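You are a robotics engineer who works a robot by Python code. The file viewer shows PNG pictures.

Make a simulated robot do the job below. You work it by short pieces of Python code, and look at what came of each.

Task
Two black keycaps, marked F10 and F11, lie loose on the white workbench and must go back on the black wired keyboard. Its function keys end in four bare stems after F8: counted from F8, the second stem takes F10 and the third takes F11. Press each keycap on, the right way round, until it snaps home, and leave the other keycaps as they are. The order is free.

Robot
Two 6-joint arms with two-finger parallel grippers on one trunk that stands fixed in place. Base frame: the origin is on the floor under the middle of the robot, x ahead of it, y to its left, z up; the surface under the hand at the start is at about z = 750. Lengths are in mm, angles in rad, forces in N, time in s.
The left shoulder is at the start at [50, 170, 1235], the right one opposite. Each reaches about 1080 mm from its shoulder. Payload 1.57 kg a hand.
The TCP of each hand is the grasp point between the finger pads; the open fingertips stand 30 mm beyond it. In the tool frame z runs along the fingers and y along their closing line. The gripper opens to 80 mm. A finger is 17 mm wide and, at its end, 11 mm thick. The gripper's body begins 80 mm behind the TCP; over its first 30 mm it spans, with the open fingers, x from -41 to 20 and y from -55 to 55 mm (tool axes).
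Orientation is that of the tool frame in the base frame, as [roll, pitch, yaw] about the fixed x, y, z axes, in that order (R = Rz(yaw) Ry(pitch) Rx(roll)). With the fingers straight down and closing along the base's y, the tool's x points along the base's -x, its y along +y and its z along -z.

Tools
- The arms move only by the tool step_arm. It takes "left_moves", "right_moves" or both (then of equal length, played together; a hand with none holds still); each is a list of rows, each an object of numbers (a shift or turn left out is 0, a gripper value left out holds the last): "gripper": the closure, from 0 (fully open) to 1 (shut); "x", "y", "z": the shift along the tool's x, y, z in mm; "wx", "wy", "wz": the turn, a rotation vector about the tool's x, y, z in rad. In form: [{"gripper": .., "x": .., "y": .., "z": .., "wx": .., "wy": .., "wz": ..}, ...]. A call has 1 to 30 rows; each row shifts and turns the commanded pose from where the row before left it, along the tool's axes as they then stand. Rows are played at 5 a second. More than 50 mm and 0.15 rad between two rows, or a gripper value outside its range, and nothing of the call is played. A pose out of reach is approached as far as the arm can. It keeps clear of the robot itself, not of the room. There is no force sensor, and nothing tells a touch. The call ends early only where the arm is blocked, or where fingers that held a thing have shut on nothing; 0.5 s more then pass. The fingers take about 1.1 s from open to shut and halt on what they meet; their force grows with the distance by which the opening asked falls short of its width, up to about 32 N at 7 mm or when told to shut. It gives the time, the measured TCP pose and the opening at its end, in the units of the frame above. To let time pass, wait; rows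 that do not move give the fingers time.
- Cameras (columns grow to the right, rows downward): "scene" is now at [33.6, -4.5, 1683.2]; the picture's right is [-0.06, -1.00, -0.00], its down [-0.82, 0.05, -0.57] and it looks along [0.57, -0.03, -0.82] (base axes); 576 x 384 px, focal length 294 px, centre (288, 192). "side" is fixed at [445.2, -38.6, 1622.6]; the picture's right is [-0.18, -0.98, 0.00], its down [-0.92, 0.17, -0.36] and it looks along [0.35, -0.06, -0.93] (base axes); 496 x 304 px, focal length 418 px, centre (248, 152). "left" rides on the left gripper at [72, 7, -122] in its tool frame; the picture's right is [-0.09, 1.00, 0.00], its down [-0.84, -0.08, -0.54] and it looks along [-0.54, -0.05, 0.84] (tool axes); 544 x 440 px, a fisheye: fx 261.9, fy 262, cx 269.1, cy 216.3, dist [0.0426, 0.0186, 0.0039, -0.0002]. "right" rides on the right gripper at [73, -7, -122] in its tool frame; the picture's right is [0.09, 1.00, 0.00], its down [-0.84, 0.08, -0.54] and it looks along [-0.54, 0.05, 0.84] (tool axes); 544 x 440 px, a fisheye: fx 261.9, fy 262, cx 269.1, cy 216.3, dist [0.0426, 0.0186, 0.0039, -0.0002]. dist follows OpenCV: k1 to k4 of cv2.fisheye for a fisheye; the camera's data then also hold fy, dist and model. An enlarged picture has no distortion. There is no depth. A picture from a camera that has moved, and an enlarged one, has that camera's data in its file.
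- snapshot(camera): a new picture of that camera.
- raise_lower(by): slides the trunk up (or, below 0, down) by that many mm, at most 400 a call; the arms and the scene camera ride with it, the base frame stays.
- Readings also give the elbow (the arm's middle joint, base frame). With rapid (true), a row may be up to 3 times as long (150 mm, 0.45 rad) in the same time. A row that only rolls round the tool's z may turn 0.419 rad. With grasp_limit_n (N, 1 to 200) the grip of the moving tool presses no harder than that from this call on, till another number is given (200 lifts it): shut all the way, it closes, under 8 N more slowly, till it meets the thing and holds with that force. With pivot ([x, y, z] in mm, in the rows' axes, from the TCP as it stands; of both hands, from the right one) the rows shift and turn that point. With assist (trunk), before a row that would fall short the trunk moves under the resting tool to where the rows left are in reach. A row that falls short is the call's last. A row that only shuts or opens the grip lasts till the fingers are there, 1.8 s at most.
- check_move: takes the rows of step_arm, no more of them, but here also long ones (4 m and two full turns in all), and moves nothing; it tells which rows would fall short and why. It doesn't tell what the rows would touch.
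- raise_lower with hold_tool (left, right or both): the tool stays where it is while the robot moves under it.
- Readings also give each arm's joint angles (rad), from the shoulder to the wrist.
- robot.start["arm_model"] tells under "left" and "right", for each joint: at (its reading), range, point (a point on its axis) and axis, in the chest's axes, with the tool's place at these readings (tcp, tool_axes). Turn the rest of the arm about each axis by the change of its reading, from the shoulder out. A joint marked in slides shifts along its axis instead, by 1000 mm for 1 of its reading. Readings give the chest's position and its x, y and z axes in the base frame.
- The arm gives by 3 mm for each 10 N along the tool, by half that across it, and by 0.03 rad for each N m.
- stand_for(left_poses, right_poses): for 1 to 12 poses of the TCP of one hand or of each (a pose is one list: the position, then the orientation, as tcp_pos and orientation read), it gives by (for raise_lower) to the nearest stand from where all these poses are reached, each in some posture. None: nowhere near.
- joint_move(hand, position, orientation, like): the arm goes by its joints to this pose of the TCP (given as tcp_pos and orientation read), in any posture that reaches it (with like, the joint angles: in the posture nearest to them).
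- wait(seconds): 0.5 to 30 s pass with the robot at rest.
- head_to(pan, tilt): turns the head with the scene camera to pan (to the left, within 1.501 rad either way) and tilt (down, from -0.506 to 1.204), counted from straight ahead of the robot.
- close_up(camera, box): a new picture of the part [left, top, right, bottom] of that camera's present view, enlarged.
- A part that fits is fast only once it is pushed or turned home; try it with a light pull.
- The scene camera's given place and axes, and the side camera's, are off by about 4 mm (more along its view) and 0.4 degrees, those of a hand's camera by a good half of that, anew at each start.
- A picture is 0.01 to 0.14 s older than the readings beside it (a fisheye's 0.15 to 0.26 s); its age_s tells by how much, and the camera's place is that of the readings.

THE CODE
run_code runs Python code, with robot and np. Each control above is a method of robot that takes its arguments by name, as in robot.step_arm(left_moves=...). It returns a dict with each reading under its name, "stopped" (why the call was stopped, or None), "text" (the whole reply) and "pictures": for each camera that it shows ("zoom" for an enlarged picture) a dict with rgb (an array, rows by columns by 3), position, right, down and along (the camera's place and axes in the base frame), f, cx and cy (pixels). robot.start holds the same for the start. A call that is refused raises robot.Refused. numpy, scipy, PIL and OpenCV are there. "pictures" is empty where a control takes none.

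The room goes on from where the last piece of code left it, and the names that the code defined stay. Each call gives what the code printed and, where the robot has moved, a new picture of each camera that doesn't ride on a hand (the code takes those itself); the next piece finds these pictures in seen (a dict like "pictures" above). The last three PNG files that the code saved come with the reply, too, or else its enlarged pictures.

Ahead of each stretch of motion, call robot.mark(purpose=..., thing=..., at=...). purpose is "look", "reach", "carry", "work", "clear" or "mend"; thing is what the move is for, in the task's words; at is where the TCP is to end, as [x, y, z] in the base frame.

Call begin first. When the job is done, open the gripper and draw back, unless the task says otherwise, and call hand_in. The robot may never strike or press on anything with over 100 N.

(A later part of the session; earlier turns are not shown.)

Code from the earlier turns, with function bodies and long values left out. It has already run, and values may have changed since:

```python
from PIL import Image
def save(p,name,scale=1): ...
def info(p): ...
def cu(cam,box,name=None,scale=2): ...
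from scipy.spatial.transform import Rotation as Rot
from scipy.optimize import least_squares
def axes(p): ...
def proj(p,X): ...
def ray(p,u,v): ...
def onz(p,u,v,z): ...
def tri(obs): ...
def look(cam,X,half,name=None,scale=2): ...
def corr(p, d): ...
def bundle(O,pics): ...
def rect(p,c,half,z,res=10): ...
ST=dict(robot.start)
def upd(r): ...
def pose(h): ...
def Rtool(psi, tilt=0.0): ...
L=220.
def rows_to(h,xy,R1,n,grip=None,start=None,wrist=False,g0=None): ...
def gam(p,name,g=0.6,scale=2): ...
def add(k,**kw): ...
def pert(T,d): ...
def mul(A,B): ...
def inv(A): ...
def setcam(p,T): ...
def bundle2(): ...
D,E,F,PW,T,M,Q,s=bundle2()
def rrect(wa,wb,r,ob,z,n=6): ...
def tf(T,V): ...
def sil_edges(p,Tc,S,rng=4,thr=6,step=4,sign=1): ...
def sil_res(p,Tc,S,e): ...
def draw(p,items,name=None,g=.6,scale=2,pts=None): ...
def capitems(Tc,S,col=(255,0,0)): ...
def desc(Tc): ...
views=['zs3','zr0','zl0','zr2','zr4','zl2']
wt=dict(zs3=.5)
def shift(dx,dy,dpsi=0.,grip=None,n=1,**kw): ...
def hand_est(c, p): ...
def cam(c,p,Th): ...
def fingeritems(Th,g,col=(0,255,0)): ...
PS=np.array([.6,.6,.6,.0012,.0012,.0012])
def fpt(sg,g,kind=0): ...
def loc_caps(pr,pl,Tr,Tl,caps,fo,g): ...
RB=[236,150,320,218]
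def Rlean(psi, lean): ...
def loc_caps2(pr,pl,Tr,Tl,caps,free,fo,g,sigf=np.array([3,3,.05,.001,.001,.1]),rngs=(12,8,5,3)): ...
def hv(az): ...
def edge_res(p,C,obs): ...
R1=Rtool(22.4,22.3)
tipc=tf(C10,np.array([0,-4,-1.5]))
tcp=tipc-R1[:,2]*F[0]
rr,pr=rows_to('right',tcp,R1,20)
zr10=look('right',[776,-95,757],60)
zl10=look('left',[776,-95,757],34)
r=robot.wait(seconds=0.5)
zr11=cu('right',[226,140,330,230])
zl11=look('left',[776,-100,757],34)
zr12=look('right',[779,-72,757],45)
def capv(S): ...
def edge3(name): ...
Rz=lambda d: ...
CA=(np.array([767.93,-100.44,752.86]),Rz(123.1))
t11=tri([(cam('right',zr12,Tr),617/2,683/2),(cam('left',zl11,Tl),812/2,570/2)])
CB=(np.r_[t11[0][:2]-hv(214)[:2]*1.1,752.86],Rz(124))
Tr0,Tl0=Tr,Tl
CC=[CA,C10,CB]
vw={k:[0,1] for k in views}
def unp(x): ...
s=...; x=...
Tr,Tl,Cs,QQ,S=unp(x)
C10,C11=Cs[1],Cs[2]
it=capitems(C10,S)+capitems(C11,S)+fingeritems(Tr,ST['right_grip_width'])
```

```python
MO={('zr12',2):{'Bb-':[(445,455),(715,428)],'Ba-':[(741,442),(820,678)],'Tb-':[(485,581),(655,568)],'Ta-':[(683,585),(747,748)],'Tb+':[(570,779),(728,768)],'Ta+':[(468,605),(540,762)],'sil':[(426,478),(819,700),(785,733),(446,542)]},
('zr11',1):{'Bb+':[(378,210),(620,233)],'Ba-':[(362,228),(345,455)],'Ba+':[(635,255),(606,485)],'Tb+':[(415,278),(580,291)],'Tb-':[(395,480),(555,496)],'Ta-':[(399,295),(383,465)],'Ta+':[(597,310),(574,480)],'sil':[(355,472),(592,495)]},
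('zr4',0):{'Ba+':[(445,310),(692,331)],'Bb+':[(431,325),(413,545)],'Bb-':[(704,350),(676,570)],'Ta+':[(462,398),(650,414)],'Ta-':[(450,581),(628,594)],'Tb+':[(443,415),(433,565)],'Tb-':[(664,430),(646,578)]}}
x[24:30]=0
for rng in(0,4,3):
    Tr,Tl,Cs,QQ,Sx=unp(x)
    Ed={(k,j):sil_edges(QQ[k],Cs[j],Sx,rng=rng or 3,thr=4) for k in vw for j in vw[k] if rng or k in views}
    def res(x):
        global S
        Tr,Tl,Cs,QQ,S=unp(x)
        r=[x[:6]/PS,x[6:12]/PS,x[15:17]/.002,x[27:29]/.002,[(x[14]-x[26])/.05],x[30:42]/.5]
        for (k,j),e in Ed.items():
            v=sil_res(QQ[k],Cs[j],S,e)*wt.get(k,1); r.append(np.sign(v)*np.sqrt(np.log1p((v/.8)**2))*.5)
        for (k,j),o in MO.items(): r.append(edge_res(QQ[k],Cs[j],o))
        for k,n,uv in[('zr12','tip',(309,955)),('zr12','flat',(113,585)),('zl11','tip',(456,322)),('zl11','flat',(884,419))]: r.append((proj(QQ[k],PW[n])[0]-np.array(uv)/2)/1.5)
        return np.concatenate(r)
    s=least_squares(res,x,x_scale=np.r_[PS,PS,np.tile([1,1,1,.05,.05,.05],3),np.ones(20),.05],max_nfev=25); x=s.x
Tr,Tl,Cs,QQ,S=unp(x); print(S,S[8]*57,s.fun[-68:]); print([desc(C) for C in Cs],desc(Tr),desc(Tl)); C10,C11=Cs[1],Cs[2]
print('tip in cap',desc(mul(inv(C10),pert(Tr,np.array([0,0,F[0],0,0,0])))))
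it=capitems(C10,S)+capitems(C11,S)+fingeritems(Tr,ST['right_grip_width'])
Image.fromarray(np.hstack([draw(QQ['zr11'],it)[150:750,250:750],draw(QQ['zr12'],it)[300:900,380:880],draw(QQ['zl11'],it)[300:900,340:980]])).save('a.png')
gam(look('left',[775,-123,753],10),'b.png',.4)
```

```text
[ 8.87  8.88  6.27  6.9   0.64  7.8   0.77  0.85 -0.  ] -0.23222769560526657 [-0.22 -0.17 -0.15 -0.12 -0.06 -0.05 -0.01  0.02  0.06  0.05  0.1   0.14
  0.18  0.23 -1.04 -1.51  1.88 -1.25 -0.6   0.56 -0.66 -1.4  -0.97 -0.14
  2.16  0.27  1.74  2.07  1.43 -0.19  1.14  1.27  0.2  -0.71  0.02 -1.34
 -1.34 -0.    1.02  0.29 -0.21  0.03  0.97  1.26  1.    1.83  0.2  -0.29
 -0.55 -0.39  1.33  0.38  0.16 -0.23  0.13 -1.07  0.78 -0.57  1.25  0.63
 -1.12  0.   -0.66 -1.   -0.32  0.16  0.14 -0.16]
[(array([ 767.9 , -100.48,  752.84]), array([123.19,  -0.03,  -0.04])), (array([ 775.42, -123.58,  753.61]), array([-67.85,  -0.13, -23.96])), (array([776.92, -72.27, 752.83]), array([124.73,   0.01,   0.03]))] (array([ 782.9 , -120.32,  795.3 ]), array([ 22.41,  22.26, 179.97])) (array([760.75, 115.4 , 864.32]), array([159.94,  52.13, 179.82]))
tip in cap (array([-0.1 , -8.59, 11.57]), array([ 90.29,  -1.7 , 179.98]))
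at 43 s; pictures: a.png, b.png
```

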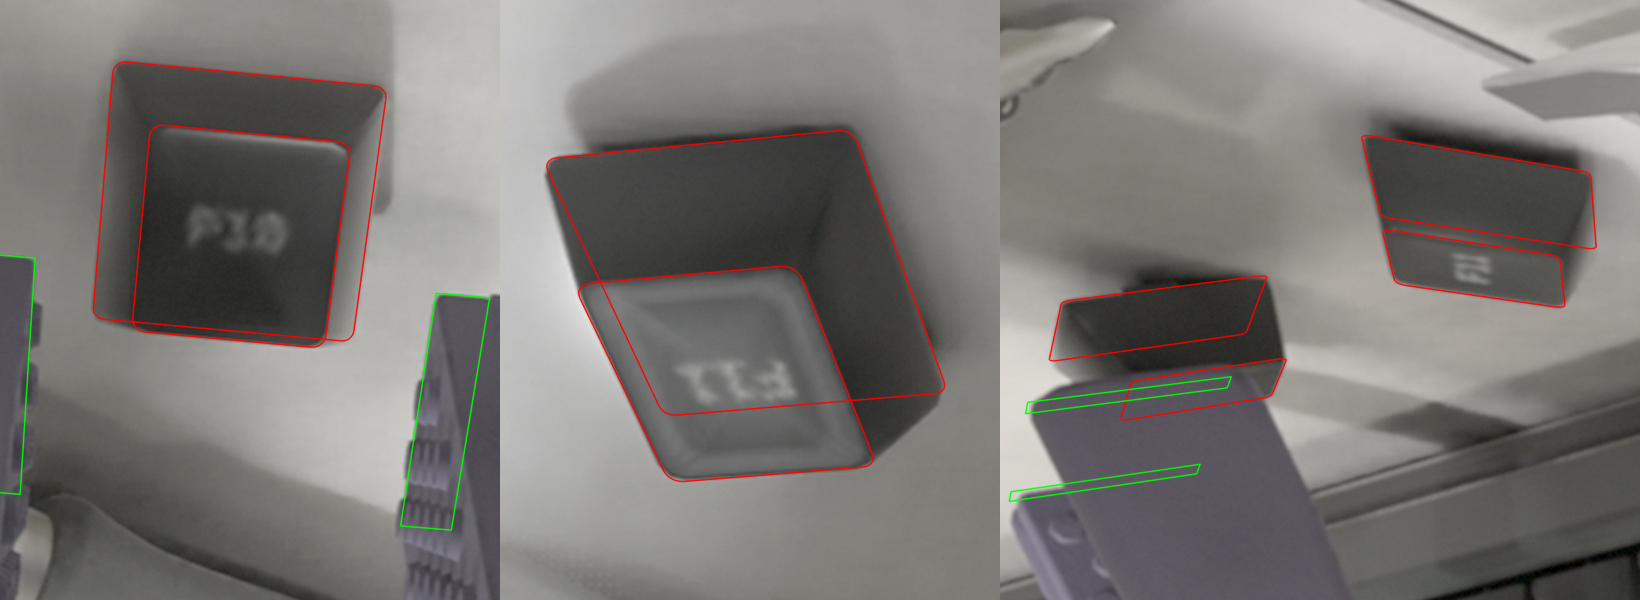

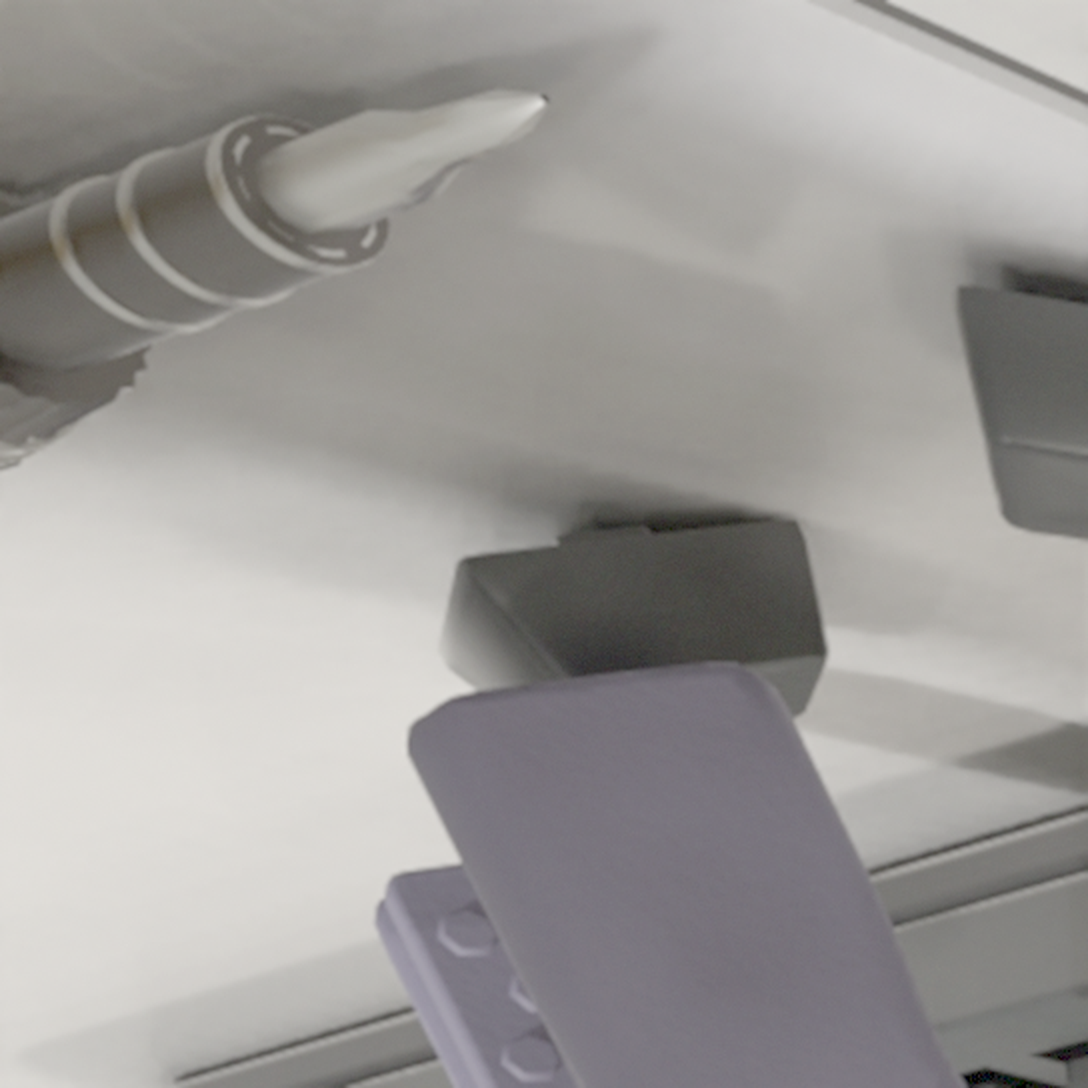

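```python
d=-1.5*hv(22.4)
robot.mark(purpose='reach',thing='F10 keycap',at=[781.5,-120.9,781.5])
r=shift(d[0],d[1])
r=robot.raise_lower(by=-13.8); upd(r)
r=robot.wait(seconds=0.5)
zr6=cu('right',[226,140,330,230]); zl6=look('left',[776,-100,757],34); zr6b=look('right',[779,-72,757],45)
def loc_multi(prs,pl,Tr,Tl,caps,rngs=(14,7,4,3),ps=PS):
    Tr0,Tl0=Tr,Tl; x=np.zeros(12)
    for rng in rngs:
        Ed=[('right',p,C,sil_edges(cam('right',p,Tr),C,S,rng=rng,thr=3)) for p,C in prs]+[('left',pl,C,sil_edges(cam('left',pl,Tl),C,S,rng=rng,thr=3)) for C in caps]
        def res(x):
            TT={'right':pert(Tr0,x[:6]),'left':pert(Tl0,x[6:])}
            r=[x[:6]/ps,x[6:]/ps]
            for c,p,C,e in Ed:
                if len(e): v=sil_res(cam(c,p,TT[c]),C,S,e); r.append(np.sign(v)*np.sqrt(np.log1p((v/(rng/4))**2))*rng/4*.7)
            return np.concatenate(r)
        x=least_squares(res,x,x_scale=np.r_[PS,PS]).x; Tr,Tl=pert(Tr0,x[:6]),pert(Tl0,x[6:])
    return Tr,Tl
dz=np.array([0,0,-13.8])
Tr,Tl=loc_multi([(zr6,C10),(zr6b,C11)],zl6,(Tr[0]+d+dz,hand_est('right',zr6)[1]),(Tl[0]+dz,Tl[1]),[C11])
print(desc(Tr),desc(Tl)); print('tip in cap',desc(mul(inv(C10),pert(Tr,np.array([0,0,F[0],0,0,0])))))
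it=capitems(C10,S)+capitems(C11,S)+fingeritems(Tr,ST['right_grip_width'])
draw(cam('right',zr6,Tr),it,'a.png'); draw(cam('left',zl6,Tl),it,'b.png');
```

```text
stopped: None t 43.8
left [761.6, 114.3, 864.1] [3.141, 0.908, 2.793] 80.1 [0.007, 0.0, 0.059, 0.089, 0.419, -0.738, -0.543]
right [782.1, -121.1, 794.8] [-3.141, 0.386, 0.392] 23.6 [-0.099, 0.0, 0.202, 0.209, -0.117, -1.939, 2.827]
chest [0.5, 0.5, 999.8]
stopped: None t 44.7
left [761.2, 115.1, 851.1] [3.138, 0.91, 2.793] 80.1 [0.009, 0.0, 0.059, 0.089, 0.421, -0.737, -0.545]
right [781.8, -122.2, 781.3] [3.14, 0.388, 0.393] 23.6 [-0.098, 0.0, 0.202, 0.209, -0.119, -1.941, 2.826]
chest [0.8, 0.8, 986.1]
(array([ 781.4 , -122.  ,  781.61]), array([ 22.42,  22.27, 179.84])) (array([760.99, 115.52, 850.85]), array([159.97,  52.15, 179.85]))
tip in cap (array([ 0.93, -4.88, -1.76]), array([ 90.31,  -1.69, 179.85]))
at 45 s; pictures: scene, side, a.png, b.png
```

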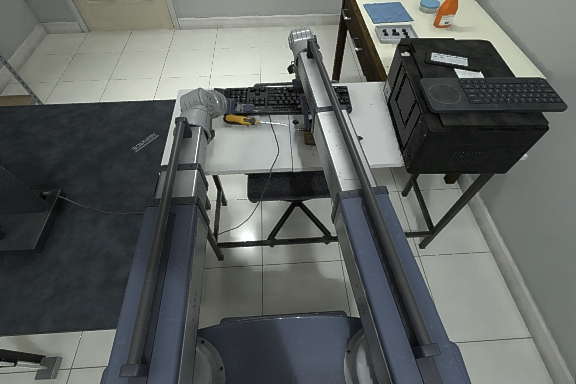

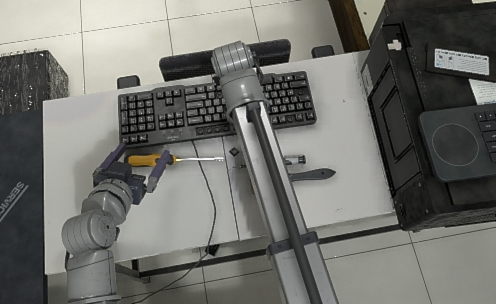

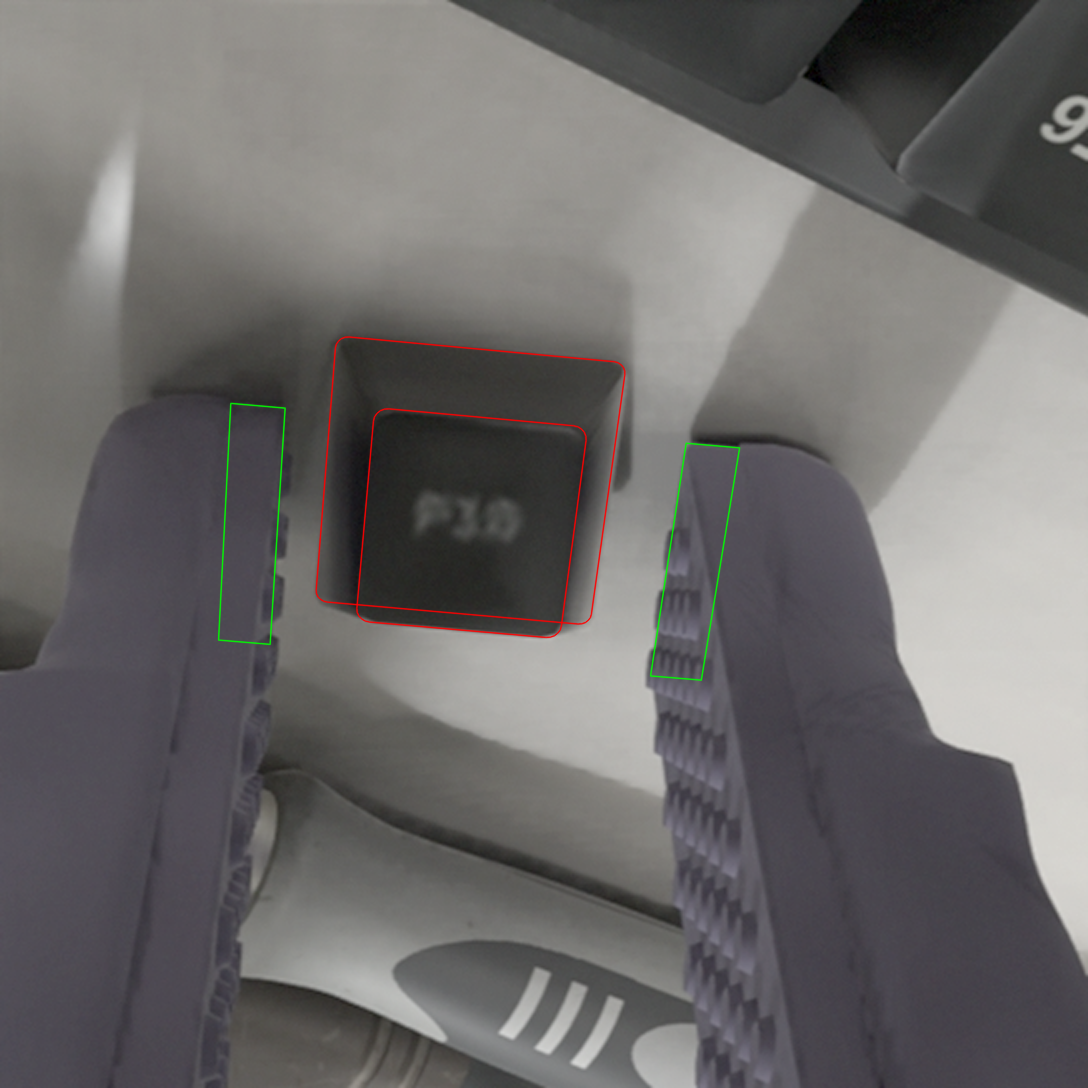

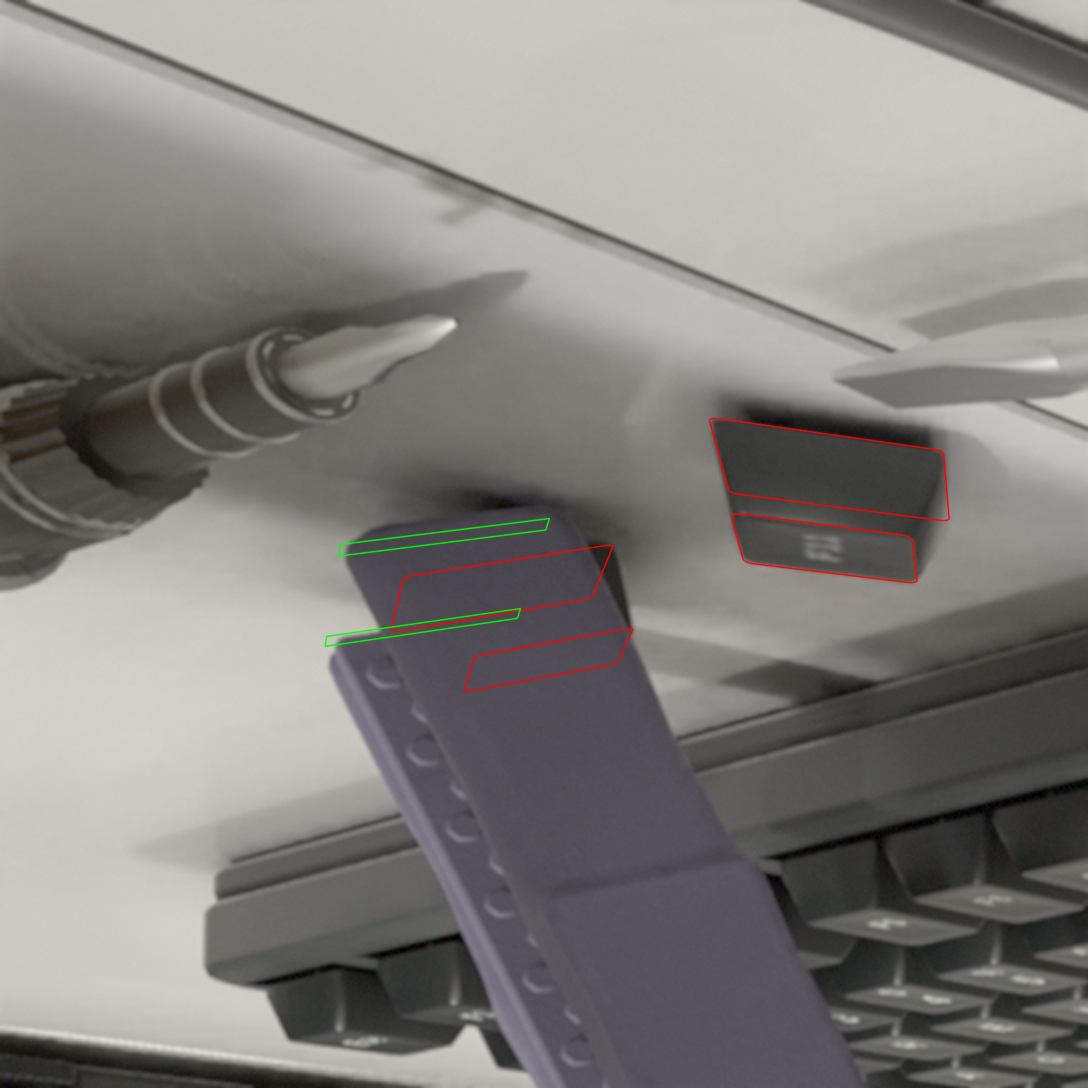

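```python
robot.mark(purpose='reach',thing='F10 keycap',at=[781.4,-122,781.6])
r=robot.step_arm(right_moves=[{'gripper':1.0}],grasp_limit_n=3); upd(r)
r=robot.wait(seconds=0.5); upd(r)
g2=cu('right',RB); l2=look('left',[776,-100,757],34)
it=capitems(C10,S)+capitems(C11,S)+fingeritems(Tr,ST['right_grip_width'])
draw(cam('right',g2,Tr),it,'a.png'); draw(cam('left',l2,Tl),it,'b.png');
```

```text
stopped: None t 45.9
left [761.2, 115.1, 851.0] [3.138, 0.91, 2.793] 80.1 [0.009, 0.0, 0.059, 0.089, 0.421, -0.737, -0.545]
right [782.0, -122.1, 781.3] [3.14, 0.388, 0.392] 17.7 [-0.098, 0.0, 0.202, 0.209, -0.119, -1.939, 2.826]
chest [0.9, 0.8, 986.2]
stopped: None t 46.4
left [761.2, 115.1, 851.0] [3.138, 0.91, 2.793] 80.1 [0.009, 0.0, 0.059, 0.089, 0.421, -0.737, -0.545]
right [782.0, -122.0, 781.3] [3.14, 0.388, 0.392] 17.7 [-0.098, 0.0, 0.202, 0.209, -0.119, -1.939, 2.826]
chest [0.9, 0.8, 986.2]
at 46 s; pictures: scene, side, a.png, b.png
```

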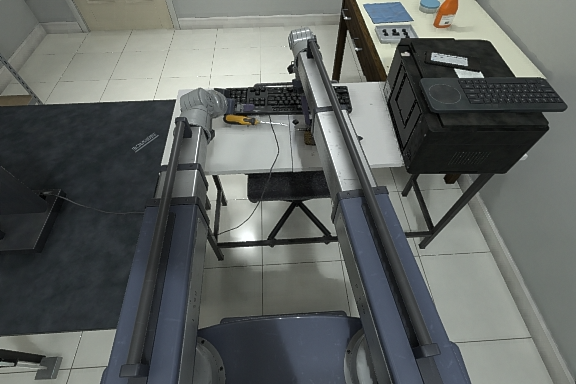

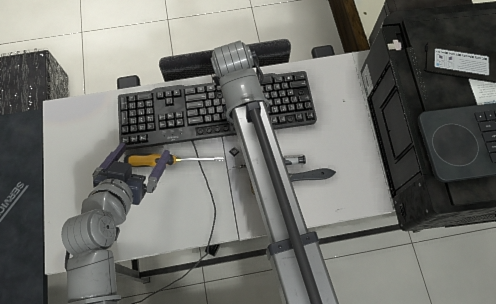

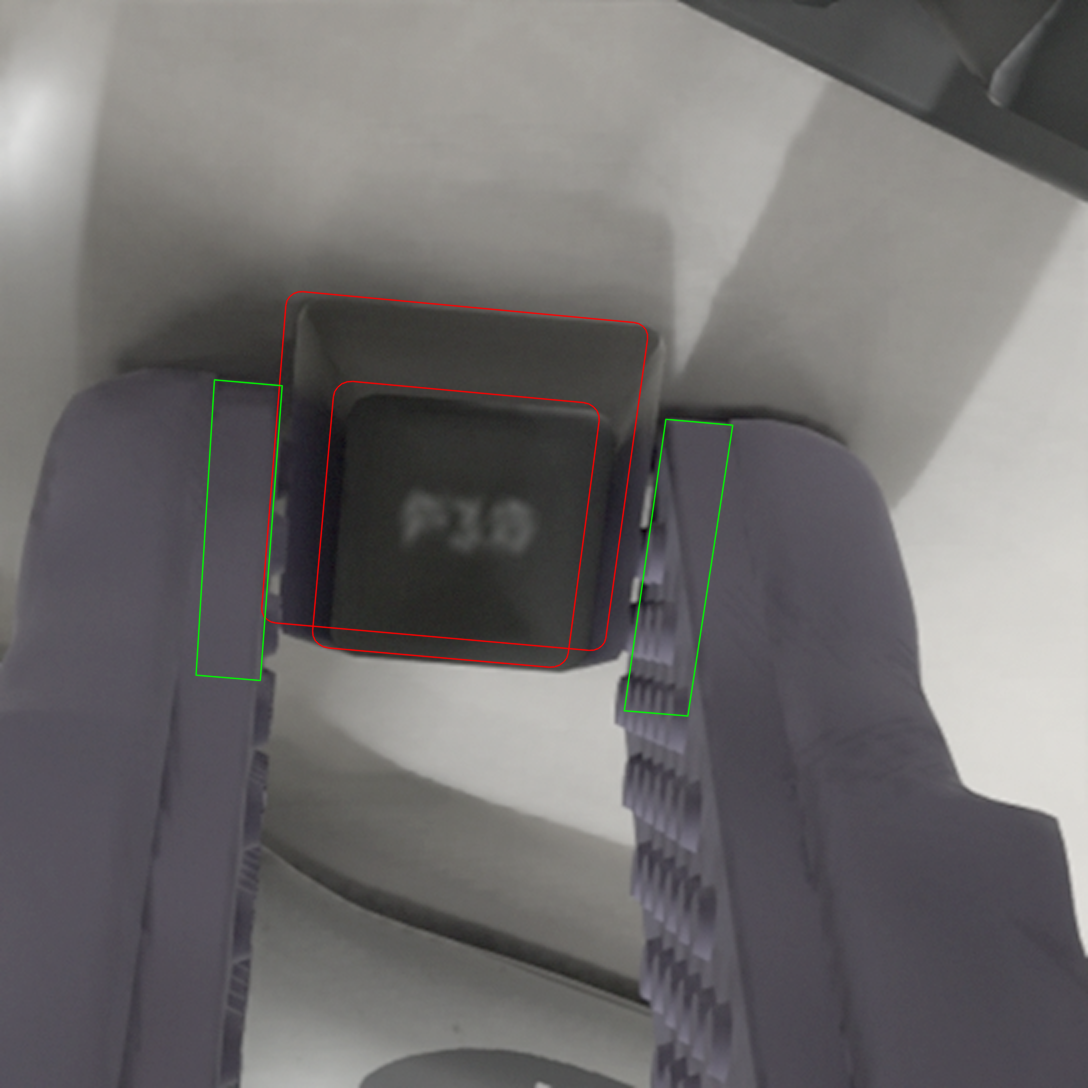

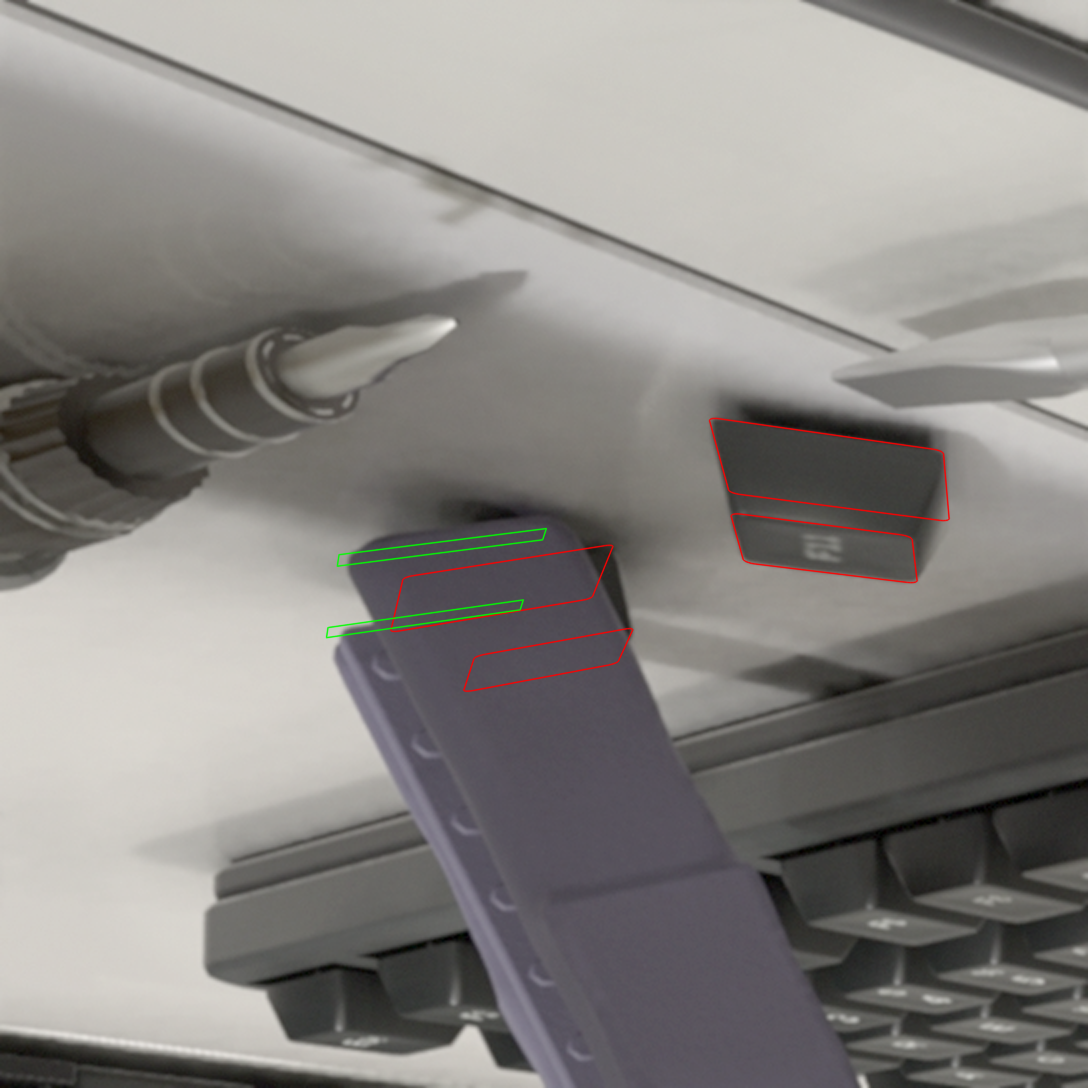

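```python
H10=mul(inv(Tr),C10); H10=(H10[0]+[-.4,.9,0],H10[1]); print(desc(H10))
robot.mark(purpose='carry',thing='F10 keycap',at=[781.4,-122,827])
r=robot.raise_lower(by=45); upd(r)
r=robot.wait(seconds=0.5)
g3=cu('right',RB); l3=look('left',[775,-110,785],36)
Tr=hand_est('right',g3); Tl=hand_est('left',l3)
it=capitems(mul(Tr,H10),S)+fingeritems(Tr,ST['right_grip_width'])
gam(g3,'a.png',.5); draw(cam('right',g3,Tr),it,'b.png'); draw(cam('left',l3,Tl),it,'c.png');
```

```text
(array([ 4.54,  0.  , 28.23]), array([ 90.3 ,  -0.14, 178.31]))
stopped: None t 47.6
left [761.4, 115.1, 894.9] [3.14, 0.908, 2.792] 80.1 [0.007, 0.0, 0.059, 0.089, 0.417, -0.738, -0.541]
right [782.5, -120.8, 827.1] [-3.141, 0.388, 0.393] 17.7 [-0.099, 0.0, 0.202, 0.209, -0.119, -1.941, 2.826]
chest [0.6, -0.9, 1030.6]
at 48 s; pictures: scene, side, a.png, b.png, c.png
```

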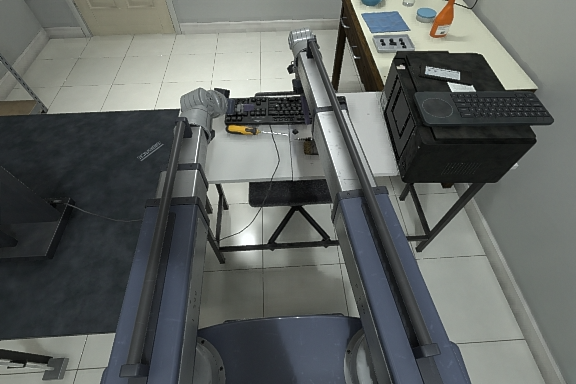

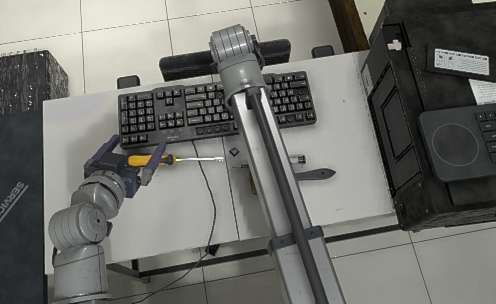

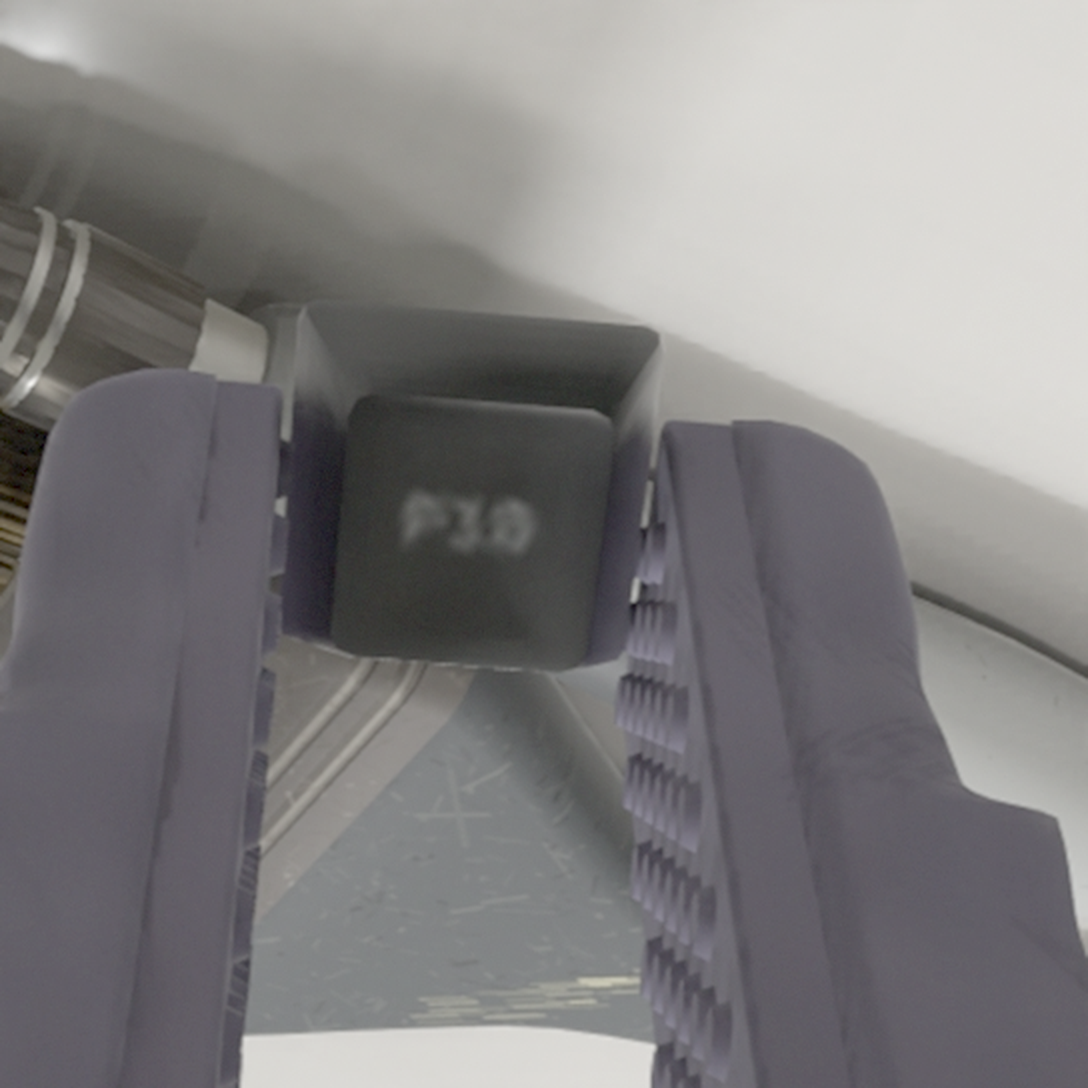

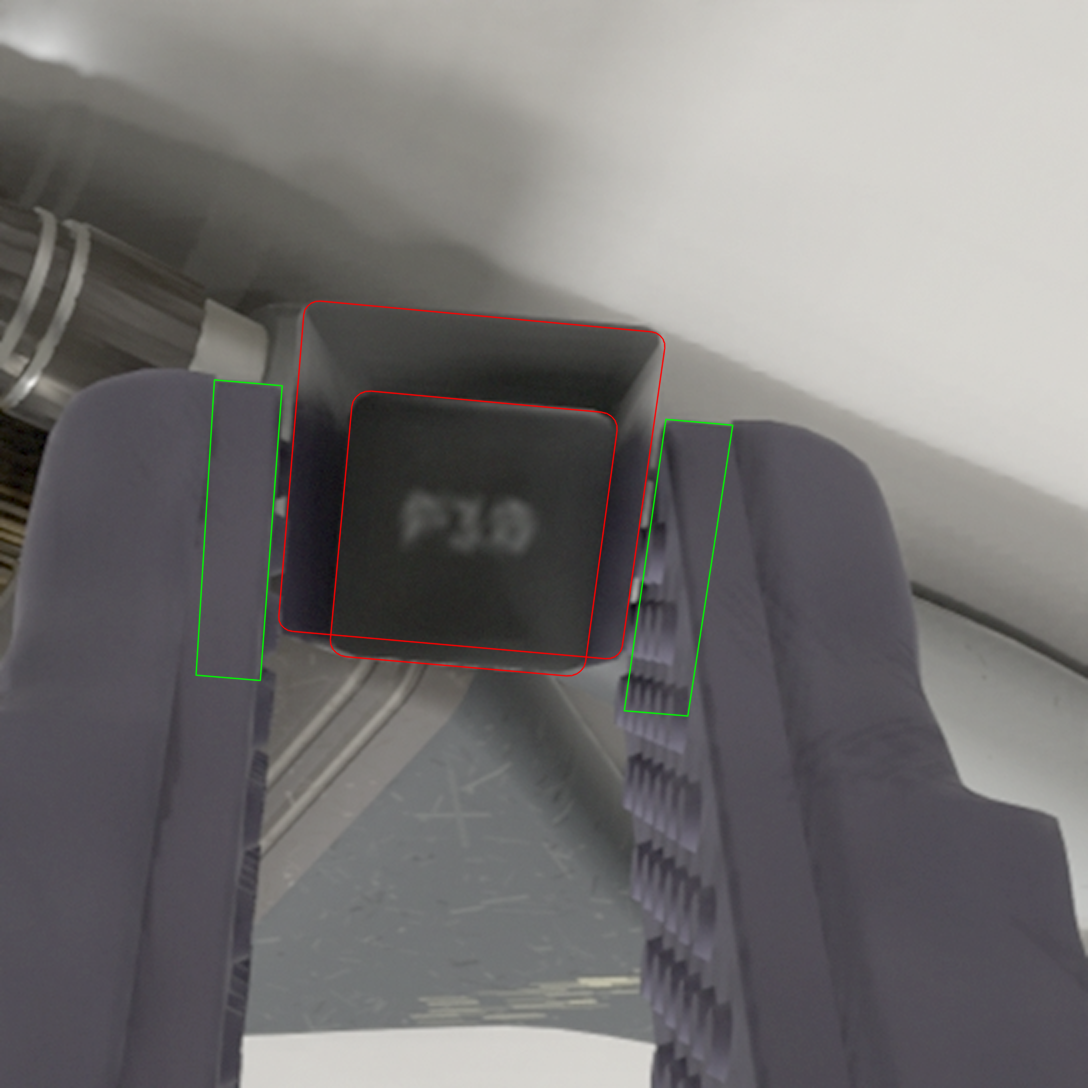

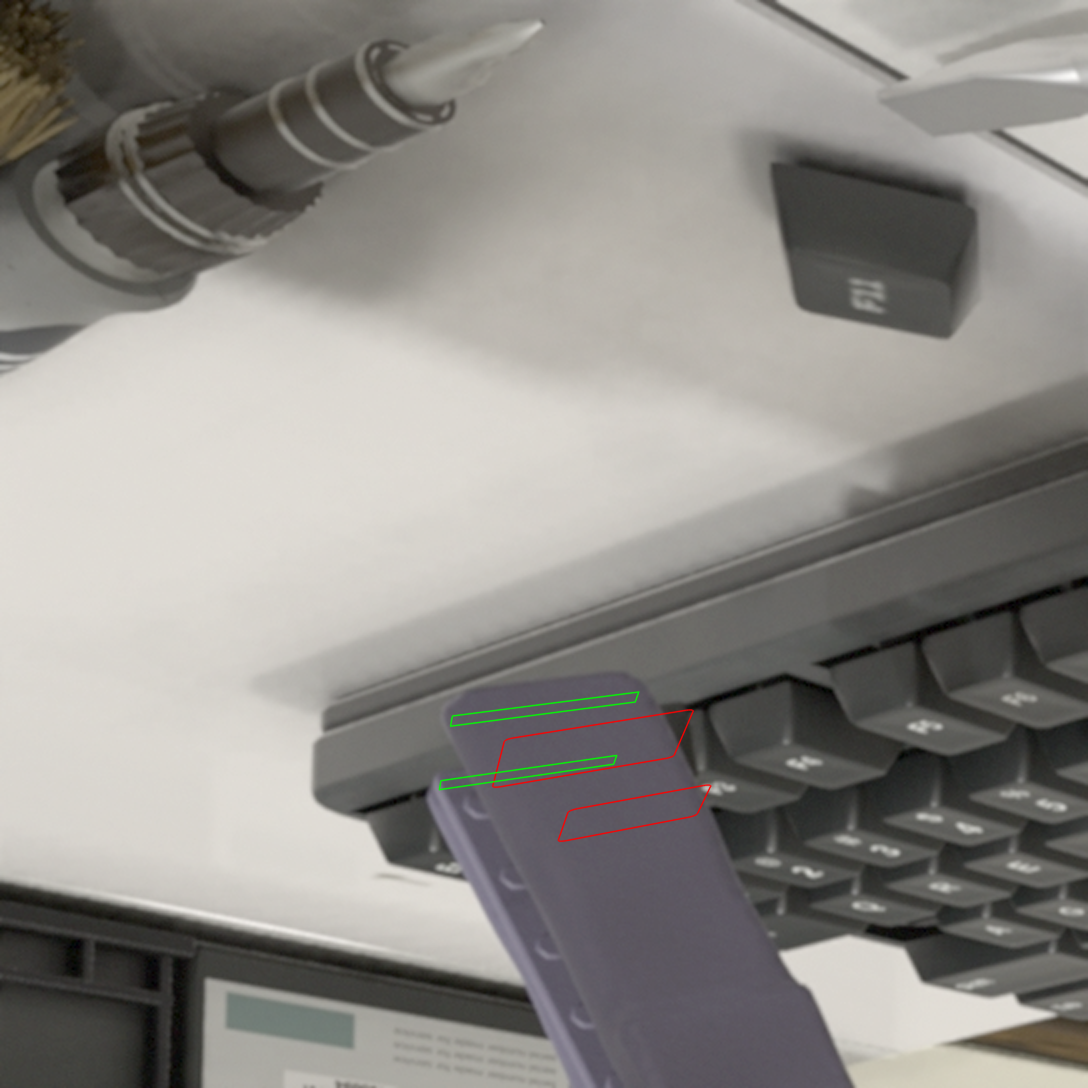

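```python
def ease(n,k=3):
    v=np.minimum(1,np.minimum(np.arange(1,n+1),np.arange(n,0,-1))/(k+.5)); return np.cumsum(v)/v.sum()
def rows_to(h,xy,R1,n,grip=None,start=None,wrist=False):
    p0,R0=start if start is not None else pose(h); w0=p0-L*R0[:,2]
    p1=np.array(xy[:2],float)+(L*R1[:2,2] if wrist else 0)
    rv=Rot.from_matrix(R0.T@R1).as_rotvec(); rows=[]; p,R=p0,R0; zs=[]
    for s in ease(n):
        Ri=R0@Rot.from_rotvec(rv*s).as_matrix(); pi=np.r_[p0[:2]+(p1-p0[:2])*s,w0[2]+L*Ri[2,2]]
        row=dict(zip(('x','y','z','wx','wy','wz'),map(float,np.r_[R.T@(pi-p),Rot.from_matrix(R.T@Ri).as_rotvec()])))
        if grip is not None: row['gripper']=float(grip)
        rows.append(row); p,R=pi,Ri; zs.append((pi+30*Ri[:,2])[2])
    print('lowest tip',min(zs),'max turn',max(np.linalg.norm([q['wx'],q['wy'],q['wz']]) for q in rows))
    return rows,p
oR={'Bb+':[(320,300),(645,326)],'Ba-':[(299,320),(282,620)],'Ba+':[(663,350),(626,645)],'Tb+':[(375,394),(595,409)],'Tb-':[(360,656),(560,671)],'Ta-':[(348,420),(330,635)],'Ta+':[(613,430),(588,650)]}
I=(np.zeros(3),np.eye(3))
s=least_squares(lambda x:np.r_[edge_res(cam('right',g3,I),pert(H10,x),oR),x/[1,1,.2,.01,.03,.03]],np.zeros(6),x_scale=[1,1,1,.1,.1,.1]); H10=pert(H10,s.x); print(desc(H10),s.fun)
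TXT=tf(inv(C10),PW['t10']); print(TXT,tf(inv(Cs[0]),PW['t11']))
Sm=np.mean([PW['S%d'%i] for i in(9,10,11,12)],0); KA=hv(88.04)
K10=(Sm-KA*9.525+[0,0,.15],Rz(88.04)); K11=(Sm+KA*9.525+[0,0,.15],Rz(88.04)); print(K10[0],K11[0],tf(inv(K10),PW['F8']))
G=mul(K10,inv(H10)); print(desc(G))
rr,pr=rows_to('right',G[0],G[1],23); print(pr)
print(robot.check_move(right_moves=rr)['text'])
robot.mark(purpose='carry',thing='F10 keycap',at=[float(v) for v in pr])
r=robot.step_arm(right_moves=rr); upd(r)
r=robot.wait(seconds=0.5)
ra=look('right',[836,-38,768],85); la=look('left',[838,-38,768],42); g4=cu('right',RB)
gam(ra,'a.png'); gam(la,'b.png'); draw(cam('right',g4,I),capitems(H10,S),'c.png');
```

```text
(array([ 4.7 ,  0.01, 28.24]), array([ 89.23,   0.34, 178.82])) [ 0.42  0.13  0.71 -0.17 -0.51 -0.25 -1.17 -0.17  0.48  0.41 -0.58  0.72
  0.2  -0.13  0.    0.16  0.02  0.9  -0.3   0.62]
[-0.14  1.08  7.55] [-0.26  1.06  7.64]
[832.95 -43.57 766.98] [833.6  -24.53 766.98] [-45.83   1.17   7.57]
(array([838.22, -43.65, 795.12]), array([ 177.27,   -1.17, -179.64]))
lowest tip 780.804136376991 max turn 0.1326215574521382
[838.22 -43.65 810.8 ]
every row is in reach
stopped: None t 53.0
left [761.3, 115.2, 894.7] [3.141, 0.909, 2.794] 80.1 [0.007, 0.0, 0.059, 0.089, 0.419, -0.737, -0.543]
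right [838.3, -45.6, 810.5] [-3.133, -0.021, 3.095] 17.7 [-0.159, 0.0, 0.199, 0.204, -0.003, -1.593, 0.202]
chest [1.1, 0.4, 1030.0]
at 54 s; pictures: scene, side, a.png, b.png, c.png
```

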